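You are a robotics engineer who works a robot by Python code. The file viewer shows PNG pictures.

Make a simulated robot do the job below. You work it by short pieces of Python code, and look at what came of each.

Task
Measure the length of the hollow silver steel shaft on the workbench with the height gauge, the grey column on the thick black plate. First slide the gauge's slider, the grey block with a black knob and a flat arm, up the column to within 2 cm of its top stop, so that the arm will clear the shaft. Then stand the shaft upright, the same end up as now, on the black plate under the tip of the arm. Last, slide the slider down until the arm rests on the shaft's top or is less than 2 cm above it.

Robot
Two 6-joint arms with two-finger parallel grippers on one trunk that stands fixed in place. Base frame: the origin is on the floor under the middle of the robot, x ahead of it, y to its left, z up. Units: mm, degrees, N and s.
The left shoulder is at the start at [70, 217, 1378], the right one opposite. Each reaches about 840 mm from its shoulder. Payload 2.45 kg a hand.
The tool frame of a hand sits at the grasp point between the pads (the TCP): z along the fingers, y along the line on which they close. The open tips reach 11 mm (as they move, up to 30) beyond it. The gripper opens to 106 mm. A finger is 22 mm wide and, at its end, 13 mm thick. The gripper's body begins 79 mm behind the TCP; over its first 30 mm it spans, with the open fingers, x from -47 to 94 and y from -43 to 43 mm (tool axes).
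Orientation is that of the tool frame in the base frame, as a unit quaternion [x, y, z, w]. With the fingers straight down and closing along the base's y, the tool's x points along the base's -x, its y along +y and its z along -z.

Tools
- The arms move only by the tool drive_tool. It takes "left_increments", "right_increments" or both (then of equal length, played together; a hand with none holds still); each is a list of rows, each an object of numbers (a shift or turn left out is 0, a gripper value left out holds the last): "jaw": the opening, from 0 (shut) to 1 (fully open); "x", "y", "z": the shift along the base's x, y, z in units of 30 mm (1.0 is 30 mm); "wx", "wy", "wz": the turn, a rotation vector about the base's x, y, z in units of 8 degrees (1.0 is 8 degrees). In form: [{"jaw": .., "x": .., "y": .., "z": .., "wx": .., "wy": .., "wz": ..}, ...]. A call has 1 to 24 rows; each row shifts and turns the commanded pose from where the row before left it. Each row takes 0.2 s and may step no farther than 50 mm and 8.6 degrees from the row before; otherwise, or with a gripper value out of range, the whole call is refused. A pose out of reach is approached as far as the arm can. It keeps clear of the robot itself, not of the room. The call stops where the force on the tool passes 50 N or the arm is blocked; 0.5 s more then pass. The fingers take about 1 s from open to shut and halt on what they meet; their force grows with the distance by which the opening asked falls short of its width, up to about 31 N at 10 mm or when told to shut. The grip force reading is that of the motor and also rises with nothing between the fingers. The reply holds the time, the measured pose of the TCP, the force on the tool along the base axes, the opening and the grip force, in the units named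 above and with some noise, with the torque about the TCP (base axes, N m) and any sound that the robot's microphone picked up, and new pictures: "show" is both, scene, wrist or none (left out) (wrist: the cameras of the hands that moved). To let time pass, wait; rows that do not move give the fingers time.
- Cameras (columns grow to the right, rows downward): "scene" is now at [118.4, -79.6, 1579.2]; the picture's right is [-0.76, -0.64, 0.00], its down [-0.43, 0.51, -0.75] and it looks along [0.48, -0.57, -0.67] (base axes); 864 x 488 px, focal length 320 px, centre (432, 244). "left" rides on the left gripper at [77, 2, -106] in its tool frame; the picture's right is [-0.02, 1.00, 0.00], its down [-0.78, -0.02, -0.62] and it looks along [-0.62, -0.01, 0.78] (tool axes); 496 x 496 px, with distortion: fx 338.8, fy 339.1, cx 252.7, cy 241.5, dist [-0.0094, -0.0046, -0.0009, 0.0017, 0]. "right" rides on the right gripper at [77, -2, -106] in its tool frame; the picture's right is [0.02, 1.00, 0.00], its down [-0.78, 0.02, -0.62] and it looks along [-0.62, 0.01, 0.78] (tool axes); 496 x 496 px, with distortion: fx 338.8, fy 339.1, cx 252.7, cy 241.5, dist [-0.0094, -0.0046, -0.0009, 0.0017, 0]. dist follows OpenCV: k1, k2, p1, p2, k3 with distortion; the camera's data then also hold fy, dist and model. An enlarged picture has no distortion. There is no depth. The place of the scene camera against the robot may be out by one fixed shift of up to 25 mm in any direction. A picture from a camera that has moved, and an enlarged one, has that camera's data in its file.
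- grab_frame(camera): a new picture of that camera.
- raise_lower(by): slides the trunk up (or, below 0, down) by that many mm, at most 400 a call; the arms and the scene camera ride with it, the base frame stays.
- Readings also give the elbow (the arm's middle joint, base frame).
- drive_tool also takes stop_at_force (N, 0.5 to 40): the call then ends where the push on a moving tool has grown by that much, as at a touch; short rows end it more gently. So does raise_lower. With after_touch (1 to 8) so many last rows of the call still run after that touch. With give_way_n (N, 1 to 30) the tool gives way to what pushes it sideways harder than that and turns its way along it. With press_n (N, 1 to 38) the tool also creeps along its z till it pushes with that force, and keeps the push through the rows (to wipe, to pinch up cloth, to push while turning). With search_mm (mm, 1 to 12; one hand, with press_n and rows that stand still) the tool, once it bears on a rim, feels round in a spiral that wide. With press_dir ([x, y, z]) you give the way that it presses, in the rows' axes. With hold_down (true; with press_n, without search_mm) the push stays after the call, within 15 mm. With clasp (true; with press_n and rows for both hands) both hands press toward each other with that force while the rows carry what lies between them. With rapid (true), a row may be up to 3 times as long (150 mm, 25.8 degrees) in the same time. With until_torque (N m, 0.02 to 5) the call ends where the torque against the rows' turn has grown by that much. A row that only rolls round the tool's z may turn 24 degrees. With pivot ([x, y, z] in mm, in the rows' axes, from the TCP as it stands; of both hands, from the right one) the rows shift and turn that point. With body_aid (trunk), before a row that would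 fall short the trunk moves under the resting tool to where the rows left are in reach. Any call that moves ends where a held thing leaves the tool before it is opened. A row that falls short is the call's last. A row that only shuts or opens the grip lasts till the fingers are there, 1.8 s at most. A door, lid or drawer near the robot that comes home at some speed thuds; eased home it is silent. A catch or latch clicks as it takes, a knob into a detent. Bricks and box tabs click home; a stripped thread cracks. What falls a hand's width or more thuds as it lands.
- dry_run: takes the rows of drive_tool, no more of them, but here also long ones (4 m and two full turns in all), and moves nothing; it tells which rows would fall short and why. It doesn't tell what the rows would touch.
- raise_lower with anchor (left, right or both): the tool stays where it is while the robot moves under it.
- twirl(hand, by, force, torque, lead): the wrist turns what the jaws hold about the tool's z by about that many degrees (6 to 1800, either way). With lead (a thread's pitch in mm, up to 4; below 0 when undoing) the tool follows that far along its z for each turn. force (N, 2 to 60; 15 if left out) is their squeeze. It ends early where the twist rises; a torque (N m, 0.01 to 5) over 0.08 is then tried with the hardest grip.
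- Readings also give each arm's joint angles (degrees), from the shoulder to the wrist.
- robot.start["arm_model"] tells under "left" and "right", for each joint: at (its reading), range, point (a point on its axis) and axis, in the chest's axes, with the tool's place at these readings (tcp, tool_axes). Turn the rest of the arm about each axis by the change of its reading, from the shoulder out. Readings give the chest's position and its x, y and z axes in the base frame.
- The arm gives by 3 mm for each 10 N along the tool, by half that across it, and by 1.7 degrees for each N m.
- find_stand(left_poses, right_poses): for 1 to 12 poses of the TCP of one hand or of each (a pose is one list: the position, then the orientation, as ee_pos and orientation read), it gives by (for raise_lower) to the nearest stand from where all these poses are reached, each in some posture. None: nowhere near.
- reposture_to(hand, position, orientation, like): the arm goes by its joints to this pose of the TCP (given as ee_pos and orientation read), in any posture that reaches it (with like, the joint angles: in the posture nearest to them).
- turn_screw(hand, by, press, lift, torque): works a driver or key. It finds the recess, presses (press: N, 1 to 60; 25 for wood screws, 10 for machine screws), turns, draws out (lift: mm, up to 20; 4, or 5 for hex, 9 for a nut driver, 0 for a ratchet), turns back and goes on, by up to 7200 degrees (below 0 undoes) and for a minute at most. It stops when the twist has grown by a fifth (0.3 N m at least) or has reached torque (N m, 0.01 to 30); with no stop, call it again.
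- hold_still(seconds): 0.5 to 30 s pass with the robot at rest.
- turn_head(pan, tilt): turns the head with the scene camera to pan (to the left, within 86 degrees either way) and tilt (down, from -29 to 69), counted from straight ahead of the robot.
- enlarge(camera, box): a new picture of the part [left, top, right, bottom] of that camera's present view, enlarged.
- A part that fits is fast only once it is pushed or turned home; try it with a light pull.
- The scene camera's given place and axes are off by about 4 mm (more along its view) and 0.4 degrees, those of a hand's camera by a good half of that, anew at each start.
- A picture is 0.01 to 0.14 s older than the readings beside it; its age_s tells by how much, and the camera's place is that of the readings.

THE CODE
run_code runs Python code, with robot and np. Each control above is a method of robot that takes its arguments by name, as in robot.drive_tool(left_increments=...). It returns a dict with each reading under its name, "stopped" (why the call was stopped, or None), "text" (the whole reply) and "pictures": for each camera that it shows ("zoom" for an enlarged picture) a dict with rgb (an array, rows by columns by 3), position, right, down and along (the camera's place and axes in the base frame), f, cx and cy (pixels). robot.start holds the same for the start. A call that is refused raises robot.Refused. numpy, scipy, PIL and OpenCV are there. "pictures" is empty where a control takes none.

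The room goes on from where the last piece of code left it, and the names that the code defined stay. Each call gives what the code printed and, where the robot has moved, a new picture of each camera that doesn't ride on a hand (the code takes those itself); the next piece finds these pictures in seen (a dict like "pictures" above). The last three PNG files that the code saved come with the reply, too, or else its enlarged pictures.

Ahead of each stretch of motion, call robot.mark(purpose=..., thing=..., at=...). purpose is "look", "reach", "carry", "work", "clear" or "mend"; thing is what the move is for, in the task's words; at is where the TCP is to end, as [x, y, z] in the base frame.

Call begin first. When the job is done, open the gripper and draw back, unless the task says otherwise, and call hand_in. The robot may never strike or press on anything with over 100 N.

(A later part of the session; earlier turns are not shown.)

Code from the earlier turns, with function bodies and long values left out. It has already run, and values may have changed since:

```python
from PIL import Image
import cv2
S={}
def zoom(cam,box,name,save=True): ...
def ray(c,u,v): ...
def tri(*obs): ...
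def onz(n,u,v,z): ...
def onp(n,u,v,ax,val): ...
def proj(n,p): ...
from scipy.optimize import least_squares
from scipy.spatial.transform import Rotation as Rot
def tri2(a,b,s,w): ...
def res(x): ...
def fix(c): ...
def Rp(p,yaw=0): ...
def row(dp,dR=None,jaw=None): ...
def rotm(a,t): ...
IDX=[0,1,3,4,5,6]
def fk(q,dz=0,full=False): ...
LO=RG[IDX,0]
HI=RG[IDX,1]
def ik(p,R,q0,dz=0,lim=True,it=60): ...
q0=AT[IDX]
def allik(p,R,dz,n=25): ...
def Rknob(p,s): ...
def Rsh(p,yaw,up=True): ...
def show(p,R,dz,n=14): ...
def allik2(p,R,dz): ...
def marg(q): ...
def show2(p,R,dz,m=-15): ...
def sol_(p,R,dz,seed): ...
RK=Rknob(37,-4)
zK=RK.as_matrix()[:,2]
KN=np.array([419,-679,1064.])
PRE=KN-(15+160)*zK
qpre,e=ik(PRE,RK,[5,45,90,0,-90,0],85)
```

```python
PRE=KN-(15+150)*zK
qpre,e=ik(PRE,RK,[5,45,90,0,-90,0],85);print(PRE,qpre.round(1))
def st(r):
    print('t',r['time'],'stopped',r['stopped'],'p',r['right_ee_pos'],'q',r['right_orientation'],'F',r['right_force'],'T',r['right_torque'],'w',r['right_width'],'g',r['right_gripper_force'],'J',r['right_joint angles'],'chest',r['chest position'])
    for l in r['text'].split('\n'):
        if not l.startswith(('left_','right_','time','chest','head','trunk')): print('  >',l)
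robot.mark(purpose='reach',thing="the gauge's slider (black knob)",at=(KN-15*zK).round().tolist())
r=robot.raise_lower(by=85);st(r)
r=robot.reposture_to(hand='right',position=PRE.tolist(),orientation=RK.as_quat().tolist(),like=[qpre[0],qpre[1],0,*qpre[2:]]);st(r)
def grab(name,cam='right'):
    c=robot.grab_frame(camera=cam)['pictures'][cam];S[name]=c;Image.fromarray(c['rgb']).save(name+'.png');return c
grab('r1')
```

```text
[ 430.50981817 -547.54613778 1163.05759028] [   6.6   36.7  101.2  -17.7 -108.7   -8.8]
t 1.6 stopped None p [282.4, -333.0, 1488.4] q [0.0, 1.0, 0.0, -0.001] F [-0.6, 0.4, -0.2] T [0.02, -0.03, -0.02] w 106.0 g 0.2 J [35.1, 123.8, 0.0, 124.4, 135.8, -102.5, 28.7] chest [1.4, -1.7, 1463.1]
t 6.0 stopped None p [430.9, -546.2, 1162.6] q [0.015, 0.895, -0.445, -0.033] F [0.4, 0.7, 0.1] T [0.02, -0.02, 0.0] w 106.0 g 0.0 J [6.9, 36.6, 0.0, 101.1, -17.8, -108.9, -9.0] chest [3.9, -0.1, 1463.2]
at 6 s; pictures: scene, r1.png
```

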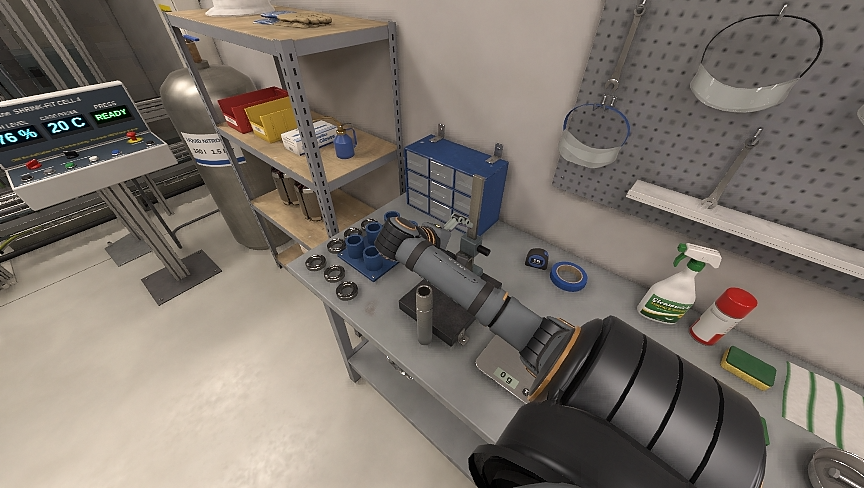

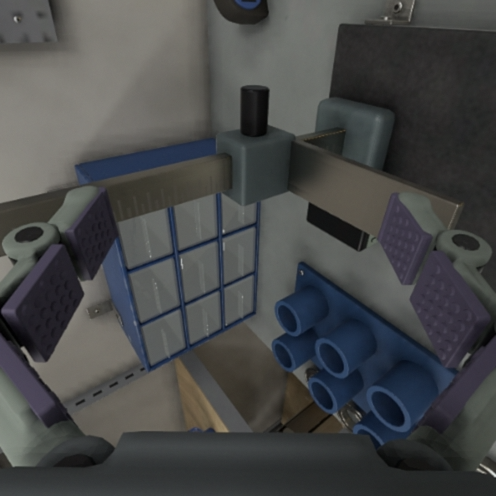

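```python
zoom('right',[190,70,330,210],'c1')
zoom('right',[300,0,496,270],'c2')
zoom('scene',[420,160,520,290],'c3')
for n,p in dict(knob_end=[408,-679,1064],root=[441,-679,1064],blk=[441.4,-660,1088.7],tip=[447.7,-526,1037.8]).items(): print(n,proj('c1',p),proj('c2',p))
```

```text
c1 (496, 496, 3) 1197.6 222.8 607.1
c2 (496, 496, 3) 616.8 20.6 443.5
c3 (488, 864, 3) 1201.2 289.4 315.3
knob_end [220.1  61.9] [ 19.2 162.7]
root [216.9 219. ] [ 17.6 243.6]
blk [176.8 262.5] [ -3.1 266. ]
tip [927.7 474. ] [383.7 374.9]
at 6 s; pictures: c1.png, c2.png, c3.png
```

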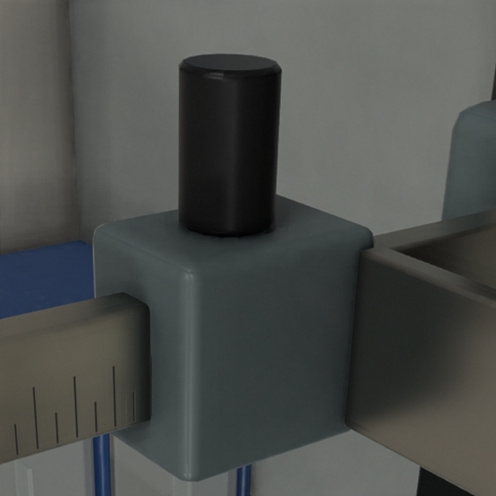

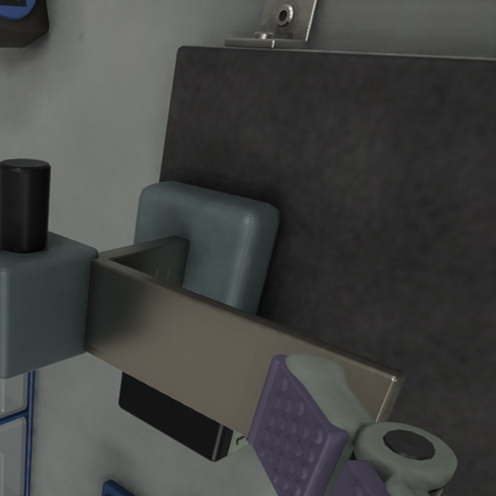

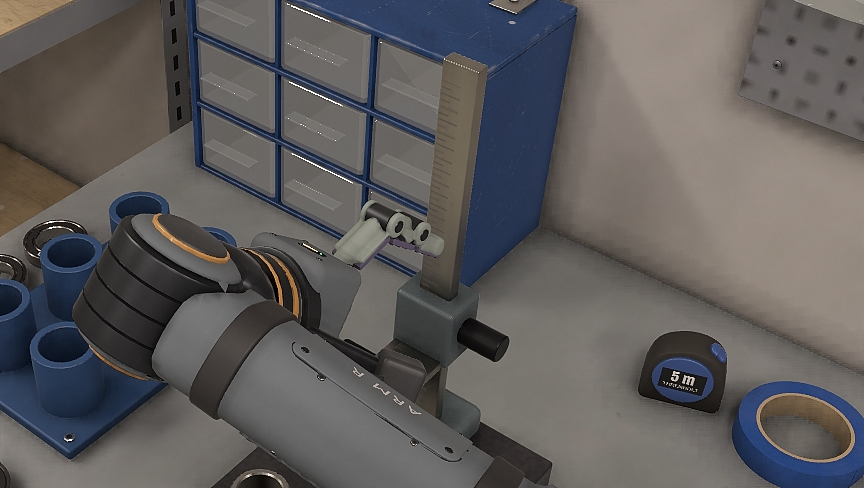

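```python
S['c3f']=fix(S['c3'])
print('knob end',tri(('c1',230,62),('a3',13,266)),tri(('c1',230,62),('b3f',569,208)),tri(('c1',230,62),('c3f',502,349)))
print('blk -x+y',tri(('c1',190,270),('b2',65,50)),tri(('c1',190,270),('b3f',484,154)))
print('blk +x+y',tri(('c1',188,481),('b2',118,163)),tri(('c1',188,481),('b3f',388,108)))
print('tip -x',tri(('c2',396,376),('a3',285,309)),tri(('c2',396,376),('a1f',406,160)))
print('plate',tri(('c2',180,47),('a3',34,138)),tri(('c2',180,47),('a1f',682,173)))
print('bolt2',tri(('c2',285,15),('a3',99,103)),tri(('c2',285,15),('a1f',664,251)))
print('arm root -x',tri(('c1',362,250),('a3',88,305)),'+x',tri(('c1',348,427),('a3',108,361)))
print('col top',onp('c3f',443,60,1,-674),onp('c3f',480,73,1,-674),onp('c3f',488,66,1,-684))
```

```text
knob end (array([ 409.6, -682.5, 1059.3]), [0.8, 0.8]) (array([ 409.2, -682.5, 1060.3]), [1.4, 1.4]) (array([ 409.9, -684.1, 1058.5]), [1.1, 1.1])
blk -x+y (array([ 448.4, -672. , 1076.4]), [0.2, 0.2]) (array([ 451.3, -678. , 1072.6]), [0.5, 0.5])
blk +x+y (array([ 500.2, -671.3, 1077.1]), [0.6, 0.6]) (array([ 506.5, -681.3, 1070.2]), [0.9, 0.9])
tip -x (array([ 432.7, -513.2, 1068.1]), [0.7, 0.7]) (array([ 443.5, -520.6, 1044.2]), [0.2, 0.2])
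plate (array([ 370. , -727.6,  920.8]), [2.5, 2.5]) (array([ 368.3, -724.9,  923.5]), [1.9, 1.9])
bolt2 (array([ 354. , -691.2,  884.6]), [2.3, 2.3]) (array([ 353. , -684.8,  892.6]), [1.5, 1.5])
arm root -x (array([ 450.1, -664.2, 1032.1]), [0.5, 0.5]) +x (array([ 502.4, -674.3, 1021.2]), [0.2, 0.2])
col top [ 481.3 -674.  1282.9] [ 452.8 -674.  1284. ] [ 453.2 -684.  1284.5]
at 6 s; pictures: none, as the robot has not moved
```

```python
from scipy.spatial.transform import Slerp
from scipy.interpolate import CubicSpline, PchipInterpolator
last=r
def pose(): return np.array(last['right_ee_pos'],float),Rot.from_quat(last['right_orientation'])
CP=PRE.copy();CR=RK
def ease(n):
    t=np.linspace(0,1,n+1); 
    if n<4: return t
    v=np.minimum(1,np.minimum((np.arange(n)+0.7)/2.0,(n-np.arange(n)-0.3)/2.5));s=np.r_[0,np.cumsum(v)];return s/s[-1]
def mkrows(ps,Rs,jaws=None):
    rows=[]
    for i in range(1,len(ps)):
        rows.append(row(ps[i]-ps[i-1],Rs[i]*Rs[i-1].inv(),None if jaws is None else jaws[i-1]))
    return rows
def line(p,R,n,jaw=None):
    s=ease(n);sl=Slerp([0,1],Rot.concatenate([CR,R]))
    ps=[CP+(np.array(p)-CP)*t for t in s];Rs=[sl(min(1,t)) for t in s]
    return ps,Rs,mkrows(ps,Rs,None if jaw is None else [jaw]*n)
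def run(ps,Rs,rows,**k):
    global last,CP,CR
    last=robot.drive_tool(right_increments=rows,**k);st(last)
    if last['stopped']: CP,CR=pose()
    else: CP,CR=np.array(ps[-1]),Rs[-1]
    return last
KN=np.array([420.5,-682,1060.5])
run(*line(KN-(15+50)*zK,RK,6,jaw=0.5))
grab('r2');zoom('right',[150,60,350,260],'d1')
```

```text
t 7.7 stopped None p [425.2, -630.7, 1099.5] q [0.015, 0.894, -0.446, -0.031] F [0.0, 0.4, -0.6] T [0.0, -0.01, 0.0] w 53.2 g 0.0 J [4.5, 42.7, 0.0, 85.2, -10.7, -91.9, -2.7] chest [2.3, -0.1, 1463.1]
  > right joints allow a turn about the tool's z of: [170.0, -170.0]
d1 (496, 496, 3) 837.6 255.4 449.9
at 8 s; pictures: scene, r2.png, d1.png
```

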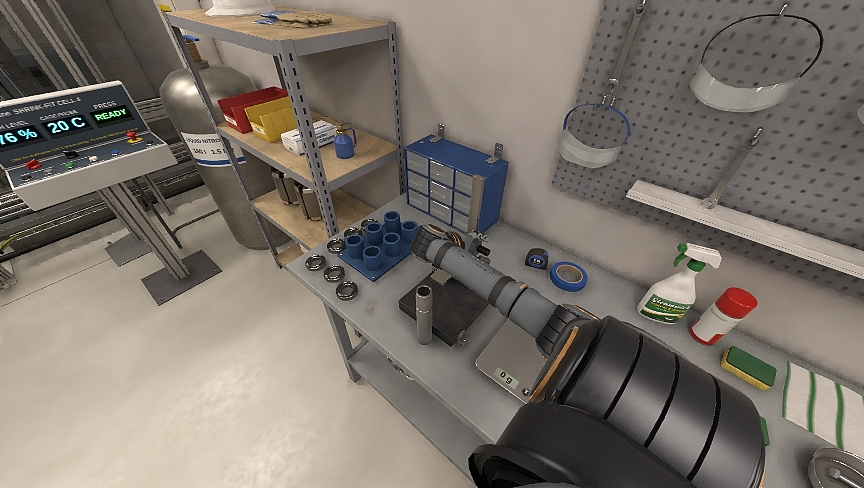

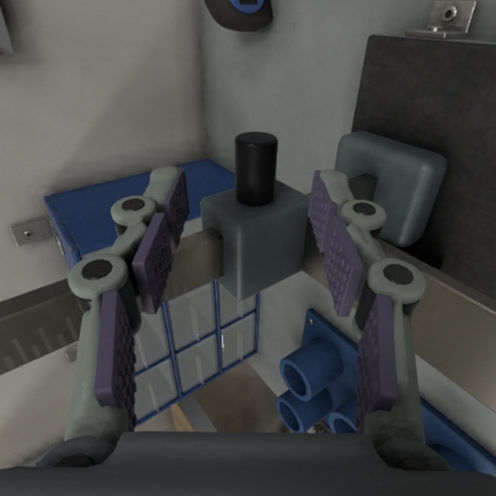

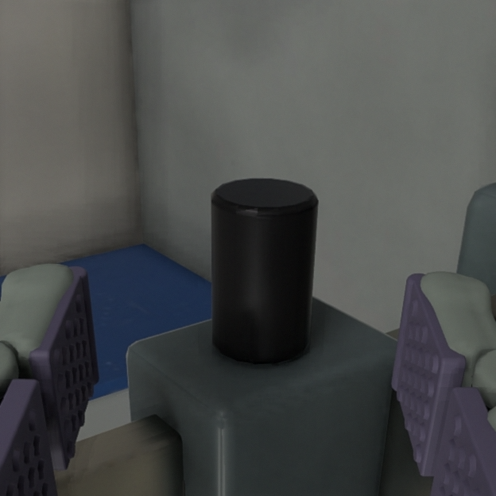

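```python
print('knob end',tri(('c1',230,62),('d1',265,193)),tri(('c1',230,62),('d1',265,193),('b3f',569,208),('a3',13,266)))
print('blk -x+y top',tri(('c1',190,270),('d1',222,414)))
print('blk -x-y top',tri(('c1',96,230),('d1',129,347)))
print('blk +x+y top',tri(('c1',188,481),('r2',240,298)))
print('plate',tri(('c2',180,47),('r2',369,37)),tri(('c2',180,47),('r2',369,37),('a3',34,138)))
print('bolt2',tri(('c2',285,15),('r2',450,14)),tri(('c2',285,15),('r2',450,14),('a3',99,103)))
p,R=pose();Rm=R.as_matrix()
def tool(q): return (Rm.T@(np.array(q)-p)).round(1)
# pad tip corners at tool x=+11
for uv in ((80,268),(412,276)):
    o,d=ray(S['d1'],*uv);o=Rm.T@(o-p);d=Rm.T@d;print('tip',(o+d*(11-o[0])/d[0]).round(1))
for uv in ((40,354),(457,362)):
    o,d=ray(S['d1'],*uv);o=Rm.T@(o-p);d=Rm.T@d;print('pad back',(o+d*(11-o[0])/d[0]).round(1))
k=tri(('c1',230,62),('d1',265,193))[0];print(tool(k))
print('dia',106/837.6*((k-S['d1']['position'])@S['d1']['along']),102/1197.6*((k-S['c1']['position'])@S['c1']['along']))
```

```text
knob end (array([ 408.1, -678.3, 1061.7]), [0.1, 0.1]) (array([ 409.7, -682.7, 1059.5]), [1.1, 1.1, 1.8, 0.6])
blk -x+y top (array([ 443.8, -660.5, 1084.9]), [0.0, 0.0])
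blk -x-y top (array([ 444.9, -697.8, 1084.7]), [0.0, 0.0])
blk +x+y top (array([ 495.8, -663.5, 1082.5]), [0.2, 0.2])
plate (array([ 369.5, -728.2,  917.2]), [0.7, 0.7]) (array([ 370. , -727. ,  920.9]), [2.1, 0.9, 2.9])
bolt2 (array([ 353.8, -687.2,  886.7]), [0.3, 0.3]) (array([ 353.8, -688.6,  887.3]), [1.6, 1.5, 3.1])
tip [ 11.  -31.   30.4]
tip [11.  27.4 29.8]
pad back [ 11.  -32.3   2. ]
pad back [11.  30.1  1.9]
[12.9  1.6 61.8]
dia 21.64284360076408 21.703368537074148
at 8 s; pictures: none, as the robot has not moved
```

```python
G=p+Rm@np.array([0,2.5,48.]);print(G)
robot.mark(purpose='reach',thing="the gauge's slider (black knob)",at=G.round().tolist())
ps,Rs,rows=line(G,RK,5)
rows.append({'jaw':0.0})
run(ps,Rs,rows)
grab('r3');zoom('scene',[420,160,520,290],'e1')
```

```text
[ 421.89294673 -667.45455552 1068.70363581]
t 9.7 stopped None p [421.4, -667.7, 1067.9] q [0.015, 0.895, -0.446, -0.031] F [0.7, 1.7, -0.5] T [0.05, -0.03, -0.01] w 21.5 g 31.4 J [6.4, 42.6, 0.0, 74.9, -10.7, -82.9, -2.3] chest [2.8, 0.3, 1463.0]
  > right joints allow a turn about the tool's z of: [170.0, -170.0]
e1 (488, 864, 3) 1201.2 289.4 315.3
at 10 s; pictures: scene, r3.png, e1.png
```

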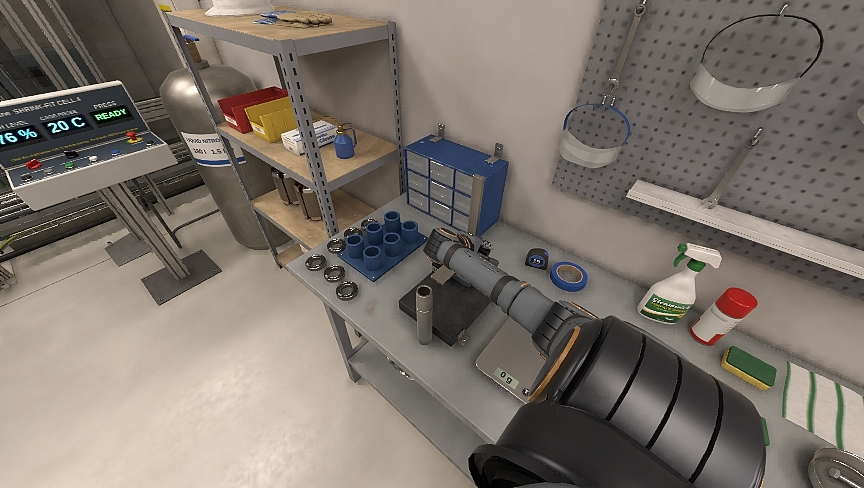

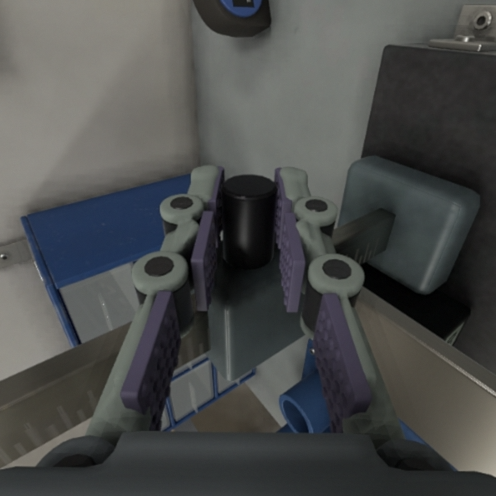

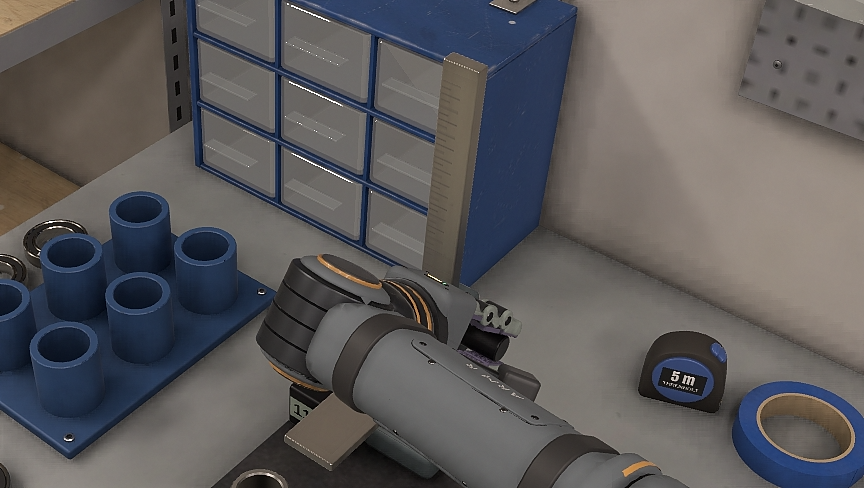

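```python
G0=CP.copy()
robot.mark(purpose='work',thing="the gauge's slider, up the column",at=(G0+[0,0,190]).round().tolist())
ps,Rs,rows=line(G0+[0,0,130],RK,10)
print(robot.dry_run(right_increments=rows+[row([0,0,70])])['text'])
run(ps,Rs,rows,stop_at_force=22)
grab('r4');zoom('scene',[420,160,520,290],'e2')
```

```text
every row is in reach
t 16.0 stopped None p [421.2, -667.4, 1197.2] q [0.014, 0.895, -0.445, -0.033] F [-1.0, -0.7, -8.9] T [0.29, 0.0, 0.12] w 21.5 g 30.7 J [4.7, 59.6, 0.0, 91.2, 6.4, -98.1, -3.7] chest [4.7, -2.1, 1462.5]
  > right joints allow a turn about the tool's z of: [170.0, -160.0]
e2 (488, 864, 3) 1201.2 289.4 315.3
at 16 s; pictures: scene, r4.png, e2.png
```

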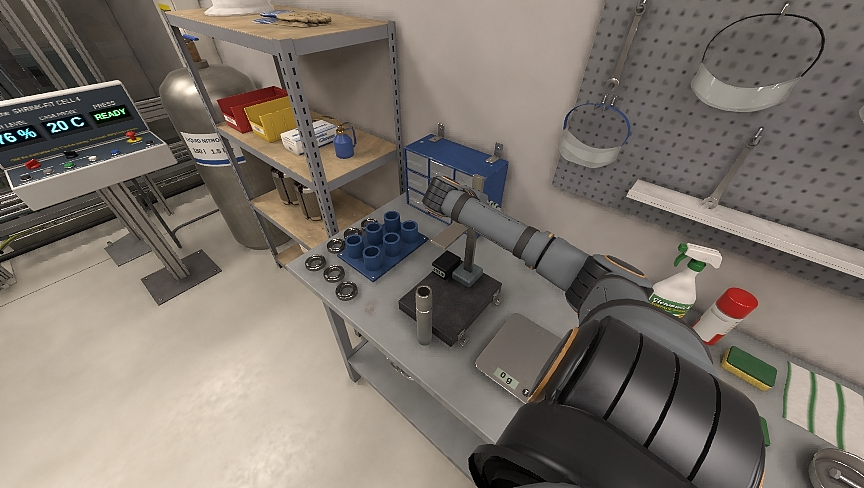

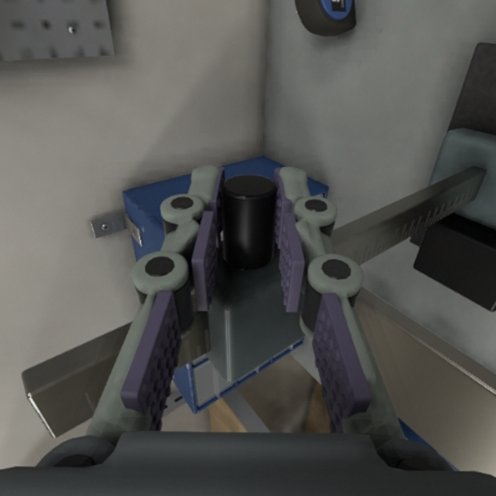

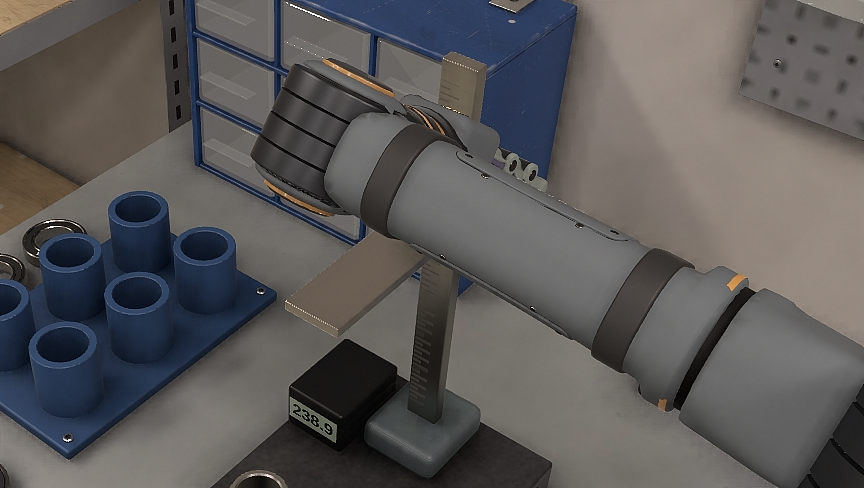

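```python
ps,Rs,rows=line(G0+[0,0,200],RK,14)
run(ps,Rs,rows,stop_at_force=7)
grab('r5');zoom('scene',[420,160,520,290],'e3')
```

```text
t 19.1 stopped stopped in row 12 (right hand): the force on the tool changed by as much as was asked; the commanded pose now lies on the row's line, as far along as the tool got p [420.5, -666.7, 1248.7] q [0.018, 0.893, -0.447, -0.035] F [0.0, -2.2, -11.0] T [0.09, 0.06, -0.05] w 21.7 g 30.4 J [6.5, 65.8, 0.0, 94.6, 12.2, -102.7, -4.2] chest [2.5, -2.8, 1463.6]
  > right joints allow a turn about the tool's z of: [170.0, -160.0]
  > stopped in row 12 (right hand): the force on the tool changed by as much as was asked; the commanded pose now lies on the row's line, as far along as the tool got
e3 (488, 864, 3) 1201.2 289.4 315.3
at 19 s; pictures: scene, r5.png, e3.png
```

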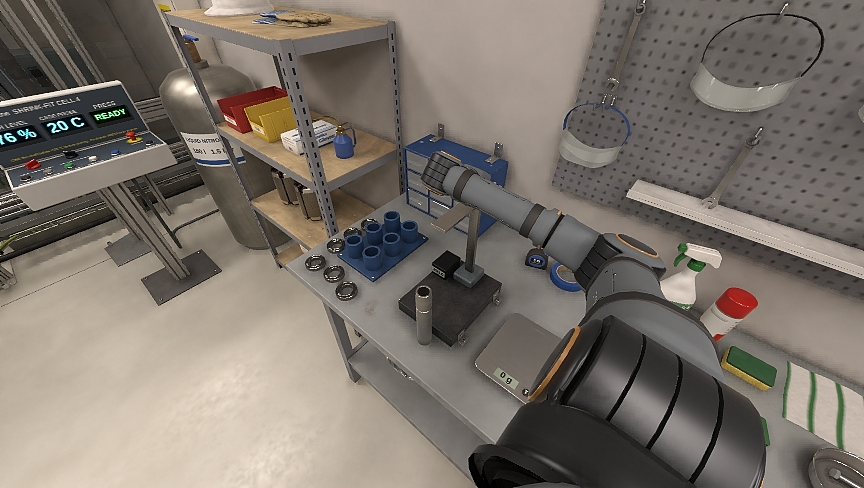

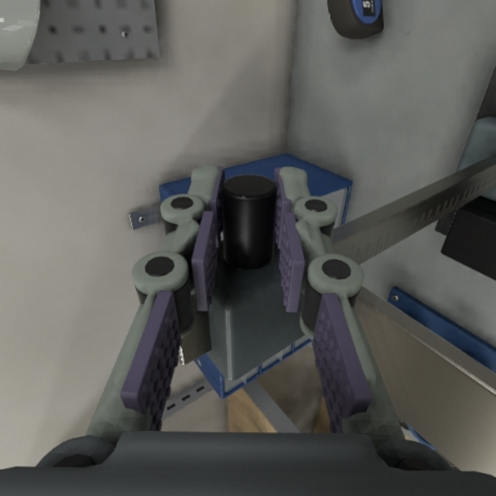

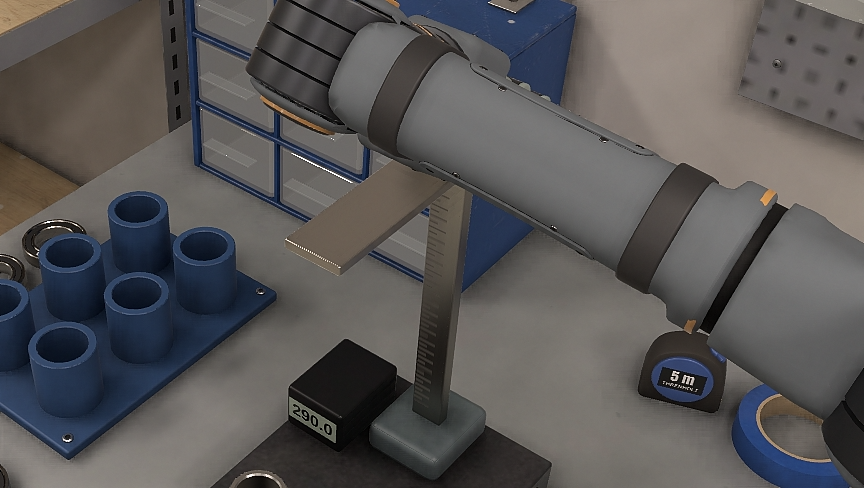

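```python
zoom('scene',[390,260,510,360],'f1');S['f1f']=fix(S['f1']);S['e3f']=fix(S['e3'])
GTOP=pose()[0].copy()
print('tip at top',onz('e3f',340,269,1214),onz('e3f',286,241,1214))
def spline(W,n):
    W=np.array(W,float);d=np.r_[0,np.cumsum(np.linalg.norm(np.diff(W,axis=0),axis=1))];d/=d[-1]
    cs=CubicSpline(d,W,bc_type='natural');return [cs(t) for t in ease(n)]
def handpts(p,R,w):
    L=[]
    for sg in(-1,1):
        for z in np.linspace(-79,30,12):
            for x in(-14,14):
                for y in (w/2,max(w/2+(14 if z>0 else 26),43 if z<-50 else 0)): L.append([x,sg*y,z])
    for z in np.linspace(-79,-150,4):
        for x in np.linspace(-47,115,7):
            for y in(-43,0,43): L.append([x,y,z])
    for z in np.linspace(-150,-260,5):
        for a in np.linspace(0,6.28,9): L.append([55*np.cos(a),55*np.sin(a),z])
    return p+R.apply(np.array(L))
def dbox(Q,lo,hi): return np.linalg.norm(np.maximum(0,np.maximum(np.array(lo)-Q,Q-np.array(hi))),axis=1).min()
def dcyl(Q,c,r,z0,z1):
    a=np.maximum(0,np.linalg.norm(Q[:,:2]-c,axis=1)-r);b=np.maximum(0,np.maximum(z0-Q[:,2],Q[:,2]-z1));return np.hypot(a,b).min()
def check(ps,Rs,ws,sh,armz=1208):
    q=np.array(last['right_joint angles'])[IDX]
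    for p,R,w in zip(ps,Rs,ws):
        Q=handpts(p,R,w);q,e=ik(p,R,q,85)
        print(p.round(),'arm %.0f blk %.0f col %.0f shaft %.0f minz %.0f'%(dbox(Q,[446,-662,armz],[496,-524,armz+7]),dbox(Q,[443,-699,armz],[497,-660,armz+57]),dbox(Q,[453,-686,919],[484,-673,1285]),dcyl(Q,np.array(sh[:2]),18,sh[2]-205,sh[2]),Q[:,2].min()),q.round(),round(e,3))
RS=Rsh(25,-70,False);zS=RS.as_matrix()[:,2]
SG=np.array([444,-446,1015.])
BK=GTOP-60*zK
PS=SG-(15+85)*zS
ps=spline([BK,BK+[-6,70,8],[408,-430,1235],[404,-360,1130],PS],16)
sl=Slerp([0,1],Rot.concatenate([RK,RS]));u=np.clip((np.linspace(0,1,17)-0.12)/0.82,0,1)
Rs=[sl(t) for t in u];print((RS*RK.inv()).magnitude()*57.3)
check(ps,Rs,np.linspace(53,80,17),[444,-446,1085])
```

```text
f1 (488, 864, 3) 1561.5 344.2 -78.1
tip at top [ 449.3 -530.  1214. ] [ 492.  -529.9 1214. ]
82.97839330582602
[ 425. -619. 1285.] arm 21 blk 23 col 21 shaft 200 minz 1234 [  12.   62.  102.    9. -113.   -8.] 0.0
[ 424. -609. 1287.] arm 23 blk 28 col 28 shaft 196 minz 1235 [  12.   61.  104.    7. -115.   -8.] 0.0
[ 422. -585. 1291.] arm 26 blk 46 col 48 shaft 187 minz 1239 [  13.   58.  107.    4. -115.   -9.] 0.1
[ 419. -557. 1293.] arm 28 blk 71 col 74 shaft 179 minz 1240 [  12.   56.  113.    3. -115.   -2.] 0.18
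[ 417. -529. 1290.] arm 26 blk 92 col 100 shaft 165 minz 1235 [  12.   52.  117.   -1. -115.    3.] 0.244
[ 415. -503. 1282.] arm 29 blk 114 col 125 shaft 147 minz 1226 [  11.   46.  122.   -8. -115.    6.] 0.274
[ 412. -477. 1269.] arm 44 blk 137 col 150 shaft 130 minz 1214 [   9.   38.  125.  -18. -115.    8.] 0.248
[ 410. -452. 1253.] arm 63 blk 160 col 175 shaft 113 minz 1198 [   6.   29.  127.  -28. -115.    9.] 0.152
[ 408. -429. 1234.] arm 71 blk 184 col 200 shaft 96 minz 1180 [   2.   19.  128.  -39. -115.   12.] 0.0
[ 406. -407. 1213.] arm 86 blk 207 col 222 shaft 81 minz 1162 [  -1.    8.  129.  -48. -106.   15.] 0.0
[ 404. -388. 1190.] arm 104 blk 227 col 242 shaft 72 minz 1134 [ -6.  -2. 128. -56. -96.  22.] 0.0
[ 403. -373. 1166.] arm 123 blk 245 col 259 shaft 67 minz 1105 [-10.  -9. 126. -62. -87.  31.] 0.0
[ 403. -362. 1140.] arm 143 blk 261 col 270 shaft 65 minz 1075 [-13. -13. 123. -66. -80.  41.] 0.0
[ 405. -358. 1113.] arm 162 blk 275 col 276 shaft 59 minz 1045 [-15. -13. 118. -69. -75.  53.] 0.0
[ 409. -358. 1085.] arm 181 blk 287 col 276 shaft 54 minz 1015 [-16. -12. 113. -70. -72.  66.] 0.0
[ 412. -360. 1065.] arm 195 blk 297 col 275 shaft 52 minz 994 [-16. -11. 108. -73. -70.  77.] 0.0
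[ 413. -361. 1057.] arm 201 blk 300 col 274 shaft 52 minz 986 [-15. -10. 107. -73. -70.  79.] 0.0
at 19 s; pictures: f1.png
```

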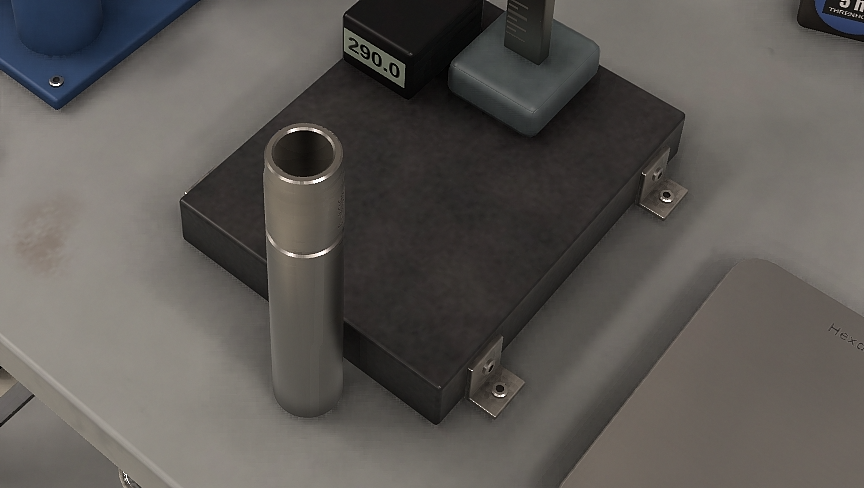

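```python
print('shaft top',tri(('f1f',303,153),('a3',388,340)),tri(('f1f',303,153),('a1f',314,181),('a3',388,340)))
qn=np.array(last['right_joint angles'])[IDX]
BK=GTOP-45*zK
qb,e=ik(BK,RK,qn,85)
for yaw in(-60,-50):
    RS=Rsh(28,yaw,False);zS=RS.as_matrix()[:,2]
    PS=SG-(15+80)*zS
    qs,e=ik(PS,RS,[-15,0,107,-60,-70,79],85);print(yaw,qb.round(),qs.round(),fk(qs,85,True)[2][2].round())
    ps=[];Rs=[]
    for t in np.linspace(0,1,13):
        p_,R_=fk(qb+(qs-qb)*t,85);ps.append(p_);Rs.append(Rot.from_matrix(R_))
    check(ps,Rs,np.linspace(53,80,13),[444,-446,1085])
```

```text
shaft top (array([ 444.6, -445.9, 1084.1]), [0.2, 0.2]) (array([ 444.2, -445.6, 1085.1]), [0.3, 0.3, 0.4])
-60 [  10.   64.  100.   10. -110.   -6.] [-23.  -3. 115. -60. -64.  72.] [ -17. -202. 1177.]
[ 424. -631. 1276.] arm 14 blk 15 col 18 shaft 200 minz 1225 [  10.   64.  100.   10. -110.   -6.] 0.0
[ 436. -614. 1241.] arm 0 blk 0 col 12 shaft 161 minz 1189 [   7.   58.  102.    5. -106.    0.] 0.0
[ 444. -595. 1208.] arm 0 blk 15 col 28 shaft 121 minz 1155 [   4.   53.  103.   -1. -102.    7.] 0.0
[ 450. -574. 1179.] arm 0 blk 36 col 48 shaft 83 minz 1124 [  2.  47. 104.  -7. -99.  13.] 0.0
[ 453. -551. 1152.] arm 0 blk 67 col 70 shaft 48 minz 1097 [ -1.  42. 105. -13. -95.  20.] 0.0
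[ 453. -527. 1129.] arm 20 blk 99 col 93 shaft 18 minz 1075 [ -4.  36. 107. -19. -91.  26.] 0.0
[ 450. -503. 1109.] arm 47 blk 130 col 116 shaft 2 minz 1056 [ -7.  30. 108. -25. -87.  33.] 0.0
[ 446. -479. 1093.] arm 77 blk 160 col 140 shaft 0 minz 1036 [ -9.  25. 109. -31. -83.  39.] 0.0
[ 439. -455. 1080.] arm 105 blk 188 col 165 shaft 0 minz 1019 [-12.  19. 110. -36. -79.  46.] 0.0
[ 431. -433. 1070.] arm 131 blk 215 col 189 shaft 6 minz 1006 [-15.  14. 112. -42. -76.  52.] 0.0
[ 422. -411. 1064.] arm 155 blk 240 col 212 shaft 18 minz 998 [-18.   8. 113. -48. -72.  59.] 0.0
[ 413. -392. 1061.] arm 174 blk 263 col 235 shaft 29 minz 995 [-20.   3. 114. -54. -68.  65.] 0.0
[ 402. -373. 1060.] arm 192 blk 285 col 257 shaft 47 minz 995 [-23.  -3. 115. -60. -64.  72.] 0.0
-50 [  10.   64.  100.   10. -110.   -6.] [-31.   6. 121. -51. -58.  71.] [ -55. -251. 1194.]
[ 424. -631. 1276.] arm 14 blk 15 col 18 shaft 200 minz 1225 [  10.   64.  100.   10. -110.   -6.] 0.0
[ 436. -614. 1241.] arm 0 blk 0 col 11 shaft 161 minz 1189 [   6.   59.  102.    5. -106.    0.] 0.0
[ 444. -595. 1209.] arm 0 blk 15 col 28 shaft 122 minz 1155 [   3.   54.  104.    0. -101.    7.] 0.0
[ 450. -575. 1180.] arm 0 blk 36 col 48 shaft 84 minz 1125 [ -0.  49. 105.  -5. -97.  13.] 0.0
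[ 452. -552. 1153.] arm 2 blk 66 col 69 shaft 48 minz 1098 [ -4.  45. 107. -10. -93.  20.] 0.0
[ 451. -529. 1129.] arm 21 blk 97 col 91 shaft 17 minz 1075 [ -7.  40. 109. -15. -88.  26.] 0.0
[ 447. -505. 1109.] arm 46 blk 128 col 114 shaft 0 minz 1056 [-11.  35. 111. -20. -84.  33.] 0.0
[ 442. -482. 1092.] arm 74 blk 157 col 136 shaft 0 minz 1037 [-14.  30. 112. -26. -80.  39.] 0.0
[ 434. -459. 1079.] arm 102 blk 184 col 159 shaft 0 minz 1019 [-17.  26. 114. -31. -75.  45.] 0.0
[ 424. -437. 1070.] arm 128 blk 210 col 182 shaft 0 minz 1006 [-21.  21. 116. -36. -71.  52.] 0.0
[ 414. -417. 1064.] arm 152 blk 233 col 204 shaft 17 minz 998 [-24.  16. 117. -41. -67.  58.] 0.0
[ 402. -398. 1060.] arm 170 blk 255 col 225 shaft 31 minz 995 [-28.  11. 119. -46. -62.  65.] 0.0
[ 390. -382. 1060.] arm 187 blk 275 col 246 shaft 47 minz 995 [-31.   6. 121. -51. -58.  71.] 0.0
at 19 s; pictures: none, as the robot has not moved
```

```python
def handloc(w):
    return handpts(np.zeros(3),Rot.identity(),w)
def sdbox(Q,lo,hi):
    d=np.maximum(np.array(lo)-Q,Q-np.array(hi));return np.linalg.norm(np.maximum(d,0),axis=1)+np.minimum(d.max(1),0)
def sdcyl(Q,c,r,z0,z1):
    d=np.c_[np.linalg.norm(Q[:,:2]-c,axis=1)-r,np.maximum(z0-Q[:,2],Q[:,2]-z1)];return np.linalg.norm(np.maximum(d,0),axis=1)+np.minimum(d.max(1),0)
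def optpath(Q0,ws,sh,clear,armz=1208,LOo=None,HIo=None):
    N=len(Q0);HL=[handloc(w) for w in ws]
    LOo=np.array([-55,0,20,-150,-110,-160.]);HIo=np.array([160,75,135,150,45,160.])
    cache={}
    def knot(i,q):
        key=(i,q.tobytes())
        if key not in cache:
            p,R=fk(q,85);Q=p+HL[i]@R.T
            ds=[sdbox(Q,[446,-662,armz],[496,-524,armz+7]),sdbox(Q,[443,-699,armz],[497,-660,armz+57]),sdbox(Q,[453,-686,919],[484,-673,1285]),sdcyl(Q,np.array(sh[:2]),18,sh[2]-205,sh[2])]
            c=[np.linalg.norm(np.maximum(0,clear[i]-d)) for d in ds]
            cache[key]=(np.r_[p,R[:,2]*150,R[:,0]*80],np.r_[c,8*np.maximum(0,LOo-q),8*np.maximum(0,q-HIo)])
        return cache[key]
    def f(x):
        Qs=np.vstack([Q0[0],x.reshape(-1,6),Q0[-1]]);K=[knot(i,Qs[i].copy()) for i in range(N)]
        X=np.array([k[0] for k in K]);C=np.array([k[1] for k in K[1:-1]])
        return np.r_[0.5*np.diff(X,axis=0).ravel(),2.5*np.diff(X,2,axis=0).ravel(),3*np.diff(Qs,2,axis=0).ravel(),2*C.ravel()]
    s=least_squares(f,np.array(Q0[1:-1]).ravel(),max_nfev=60)
    return np.vstack([Q0[0],s.x.reshape(-1,6),Q0[-1]])
def q2poses(Qs,n):
    X=np.array([fk(q,85)[0] for q in Qs]);cs=CubicSpline(np.linspace(0,1,len(Qs)),Qs)
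    out=[fk(cs(t),85) for t in ease(n)]
    return [o[0] for o in out],[Rot.from_matrix(o[1]) for o in out]
RS=Rsh(25,-58,False);zS=RS.as_matrix()[:,2]
SG=np.array([444.3,-445.7,1015.])
PS=SG-(15+70)*zS
qs,e=ik(PS,RS,[-15,0,107,-60,-70,79],85);print(qs.round(),PS)
Wq=np.array([qb,[3,52,115,0,-105,0],[-8,25,126,-30,-95,15],[-20,5,126,-52,-75,45],qs])
Q0=CubicSpline(np.linspace(0,1,5),Wq)(np.linspace(0,1,13))
import time;t0=time.time()
Qs=optpath(Q0,np.linspace(50,75,13),[444,-446,1085],[14,20,26]+[35]*10);print(time.time()-t0)
ps,Rs=q2poses(Qs,17)
check(ps,Rs,np.linspace(50,75,18),[444,-446,1085])
```

```text
[-24.  -1. 113. -63. -60.  76.] [ 403.47705377 -380.36962957 1050.92255225]
1.7308425903320312
[ 424. -631. 1276.] arm 15 blk 14 col 18 shaft 202 minz 1226 [  10.   64.  100.   10. -110.   -6.] 0.0
[ 427. -623. 1279.] arm 15 blk 17 col 17 shaft 199 minz 1229 [   9.   64.  102.    9. -110.   -4.] 0.0
[ 434. -605. 1286.] arm 22 blk 31 col 29 shaft 192 minz 1234 [   8.   63.  107.    7. -110.    2.] 0.0
[ 441. -584. 1293.] arm 26 blk 52 col 51 shaft 186 minz 1240 [   7.   61.  111.    3. -110.    9.] 0.0
[ 446. -563. 1298.] arm 30 blk 70 col 73 shaft 181 minz 1245 [   6.   59.  115.   -1. -110.   15.] 0.0
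[ 448. -541. 1299.] arm 32 blk 88 col 92 shaft 177 minz 1247 [   5.   55.  119.   -6. -110.   20.] 0.0
[ 449. -521. 1296.] arm 30 blk 103 col 110 shaft 163 minz 1233 [   4.   51.  122.  -12. -109.   25.] 0.0
[ 449. -501. 1287.] arm 32 blk 117 col 126 shaft 149 minz 1216 [   2.   46.  125.  -17. -107.   29.] 0.0
[ 447. -483. 1273.] arm 38 blk 130 col 141 shaft 136 minz 1198 [  -1.   41.  127.  -23. -105.   33.] 0.0
[ 443. -466. 1255.] arm 42 blk 143 col 157 shaft 127 minz 1177 [  -4.   34.  129.  -29. -101.   37.] 0.0
[ 439. -451. 1234.] arm 43 blk 158 col 173 shaft 110 minz 1154 [ -7.  28. 129. -34. -96.  41.] 0.0
[ 434. -437. 1209.] arm 46 blk 173 col 187 shaft 89 minz 1129 [-11.  21. 129. -40. -90.  45.] 0.0
[ 428. -424. 1181.] arm 63 blk 187 col 201 shaft 66 minz 1103 [-15.  15. 128. -45. -84.  50.] 0.0
[ 422. -411. 1151.] arm 90 blk 206 col 214 shaft 41 minz 1075 [-18.   9. 125. -49. -77.  56.] 0.0
[ 416. -400. 1119.] arm 122 blk 228 col 227 shaft 30 minz 1045 [-21.   5. 122. -54. -71.  62.] 0.0
[ 409. -390. 1085.] arm 158 blk 254 col 239 shaft 30 minz 1012 [-23.   1. 118. -58. -65.  69.] 0.0
[ 405. -383. 1061.] arm 182 blk 274 col 246 shaft 37 minz 990 [-24.  -0. 114. -61. -62.  74.] 0.0
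[ 403. -380. 1051.] arm 192 blk 282 col 249 shaft 40 minz 980 [-24.  -1. 113. -63. -60.  76.] 0.0
at 19 s; pictures: none, as the robot has not moved
```

```python
ps[0]=BK;Rs[0]=RK;ps[-1]=PS;Rs[-1]=RS
PATH1=(ps,Rs)
p1,R1,rows1=line(BK,RK,3)
rows2=mkrows(ps,Rs,[0.5]*6+[0.75]*11)
print(max(np.linalg.norm([r_['wx'],r_['wy'],r_['wz']])*8 for r_ in rows2),max(np.linalg.norm([r_['x'],r_['y'],r_['z']])*30 for r_ in rows2))
print(robot.dry_run(right_increments=rows1+rows2)['text'])
```

```text
7.939845722889947 36.36444937579137
every row is in reach
at 19 s; pictures: scene
```

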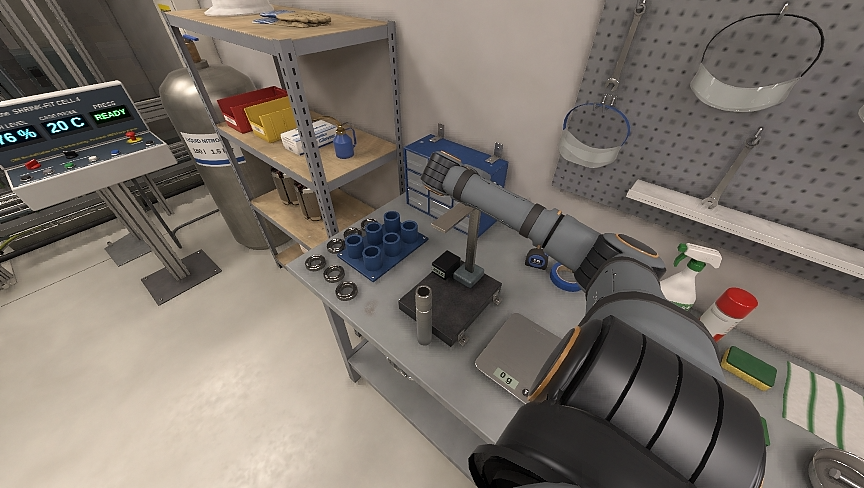

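```python
CP=np.array([G0[0],G0[1],GTOP[2]]);CR=RK
robot.mark(purpose='clear',thing="the gauge's slider",at=BK.round().tolist())
p1,R1,rows1=line(BK,RK,3)
run(p1,R1,[{'jaw':0.48}]+rows1)
grab('r6');z=zoom('scene',[420,160,520,290],'e4')
```

```text
t 21.7 stopped None p [422.0, -631.7, 1275.7] q [0.014, 0.895, -0.445, -0.032] F [1.0, 0.1, -0.2] T [0.01, 0.04, 0.03] w 50.2 g 0.1 J [9.3, 64.7, 0.0, 100.8, 11.5, -110.1, -5.4] chest [3.2, -1.3, 1463.3]
  > right joints allow a turn about the tool's z of: [170.0, -160.0]
e4 (488, 864, 3) 1201.2 289.4 315.3
at 22 s; pictures: scene, r6.png, e4.png
```

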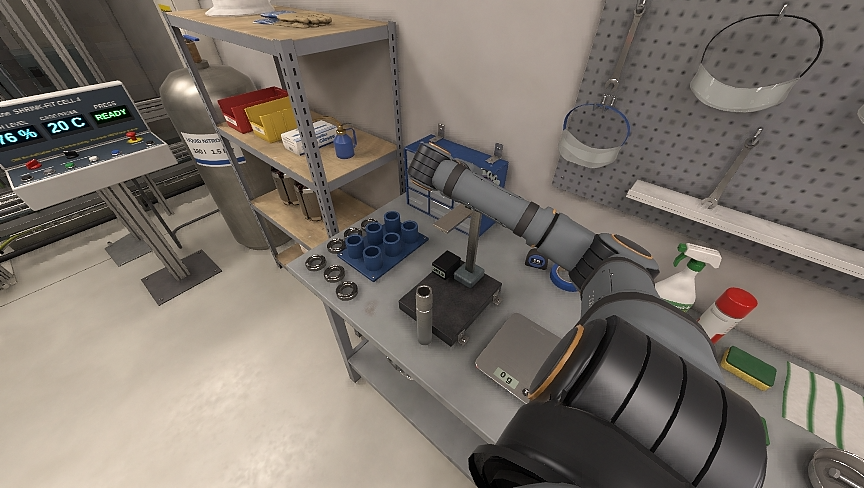

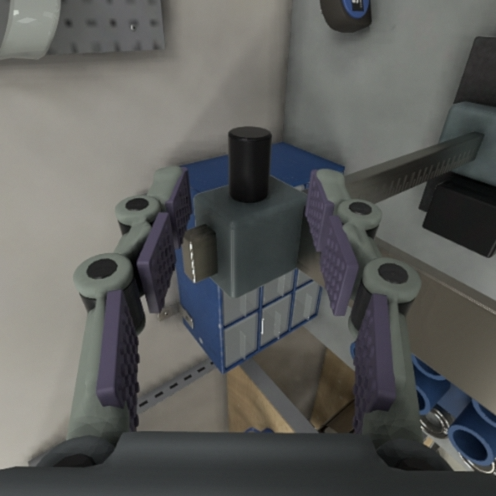

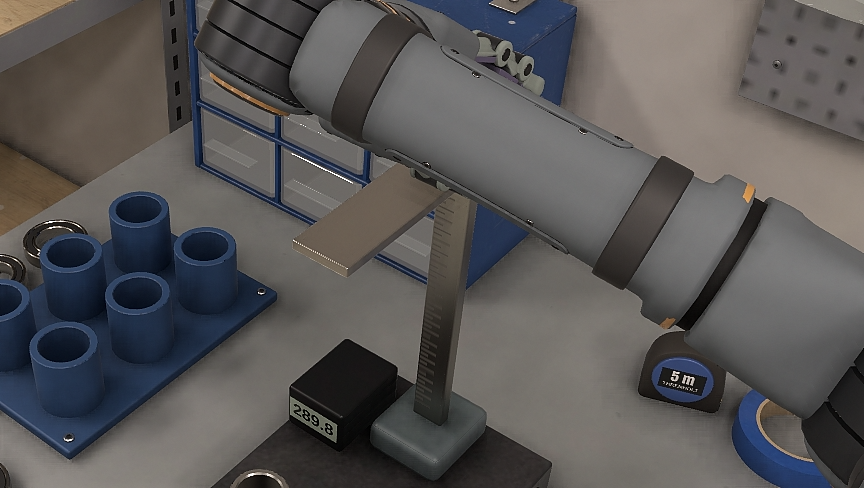

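```python
ims=[S[n]['rgb'][300:488,260:580] for n in('e1','e2','e3','e4')]
im=np.vstack([np.hstack(ims[:2]),np.hstack(ims[2:])])
Image.fromarray(cv2.resize(im,None,fx=2,fy=2,interpolation=cv2.INTER_CUBIC)).save('cmp.png')
S['e4f']=fix(S['e4']);S['e2f']=fix(S['e2']);S['e1f']=fix(S['e1'])
print('tip e1',onz('e1f',333,465,1034.5),onz('e1f',285,437,1034.5))
print('tip e2',onz('e2f',338,331,1163),onz('e2f',286,302,1163))
print('tip e3',onz('e3f',340,269,1214),onz('e3f',286,241,1214))
print('tip e4',onz('e4f',347,270,1214),onz('e4f',293,240,1214))
print('knob',onp('r6',250,132,0,408.5))
```

```text
tip e1 [ 449.4 -529.3 1034.5] [ 492.6 -527.8 1034.5]
tip e2 [ 449.5 -530.  1163. ] [ 492.8 -530.1 1163. ]
tip e3 [ 449.3 -530.  1214. ] [ 492.  -529.9 1214. ]
tip e4 [ 446.  -531.1 1214. ] [ 490.  -532.6 1214. ]
knob [ 408.5 -694.7 1230.9]
at 22 s; pictures: cmp.png
```

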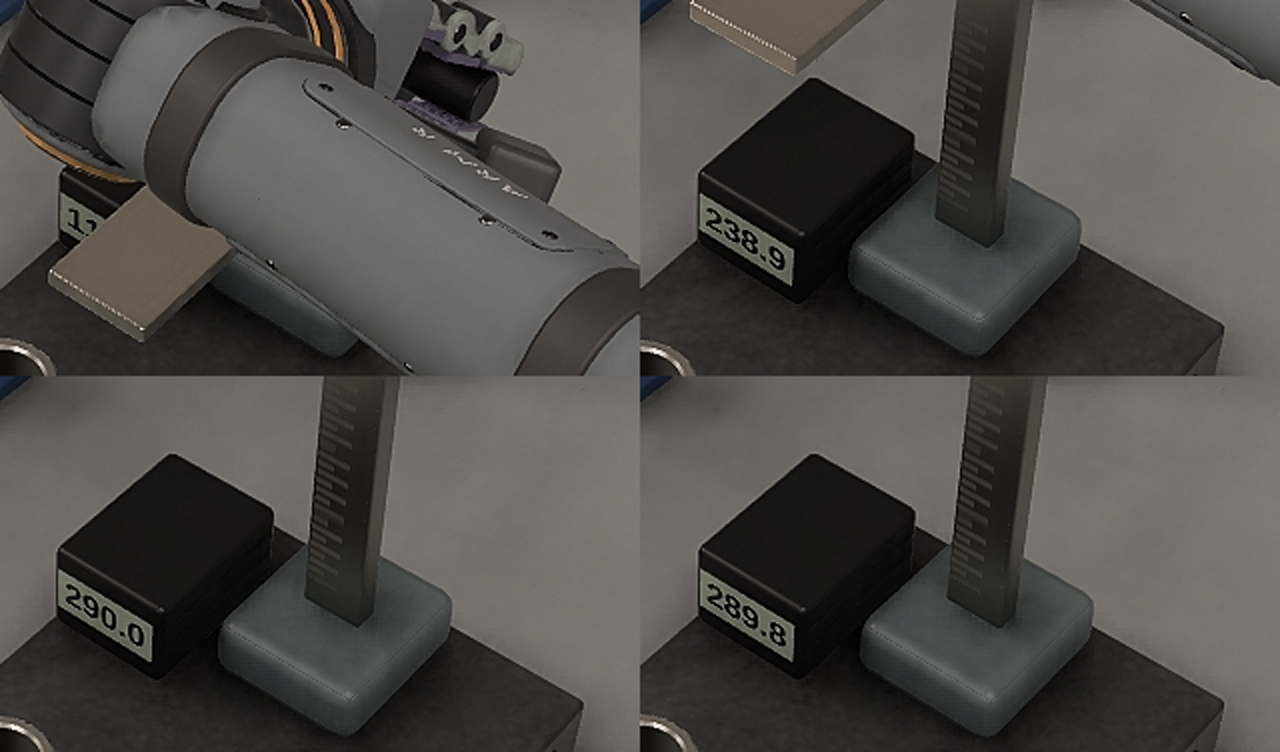

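```python
robot.mark(purpose='reach',thing="the hollow silver steel shaft",at=(SG-15*zS).round().tolist())
ps,Rs=PATH1
run(ps,Rs,rows2)
grab('r7');z=zoom('scene',[390,160,530,350],'g1')
```

```text
t 26.4 stopped None p [403.6, -379.6, 1051.4] q [0.409, 0.737, -0.262, 0.47] F [-0.3, -0.9, -0.7] T [0.01, 0.0, 0.01] w 79.1 g 0.0 J [-23.8, -0.8, 0.0, 112.8, -62.4, -60.7, 76.2] chest [2.5, 0.7, 1462.3]
  > right joints allow a turn about the tool's z of: [90.0, -240.0]
g1 (488, 864, 3) 821.8 360.1 215.7
at 26 s; pictures: scene, r7.png, g1.png
```

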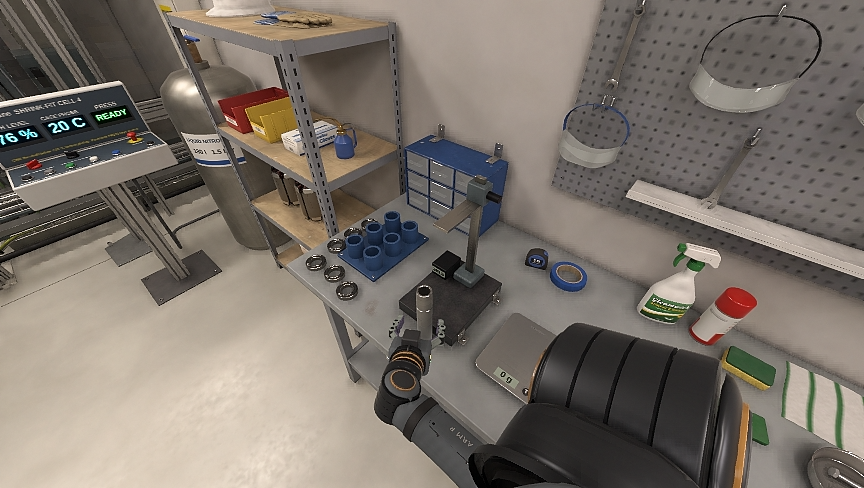

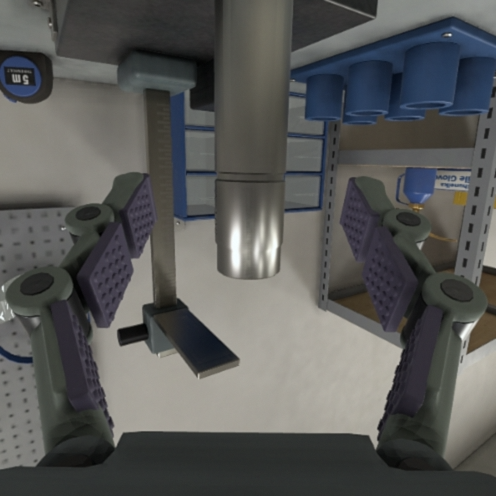

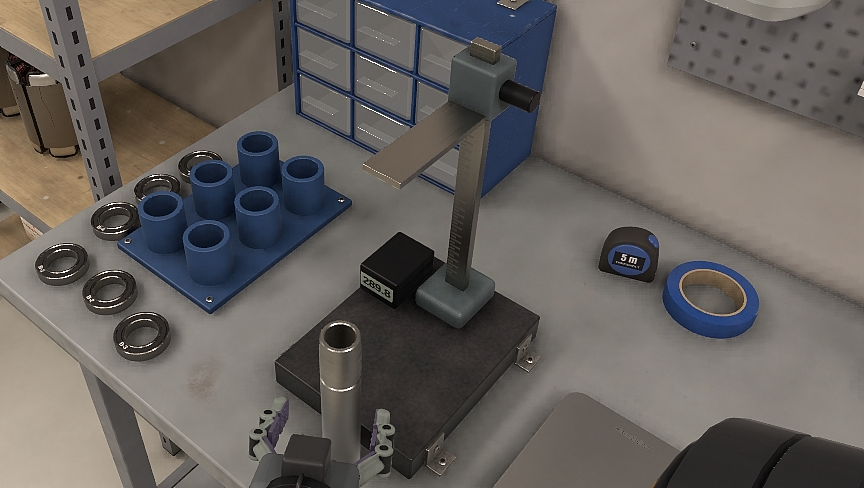

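```python
zoom('right',[105,270,265,400],'h1')
zoom('scene',[425,165,515,240],'h2');S['h2f']=fix(S['h2'])
zoom('right',[180,140,320,300],'h3')
```

```text
h1 (496, 496, 3) 1041.8 458.1 -41.3
h2 (488, 864, 3) 2082.0 184.7 514.0
h3 (496, 496, 3) 1049.9 256.6 314.4
at 26 s; pictures: h1.png, h2.png, h3.png
```

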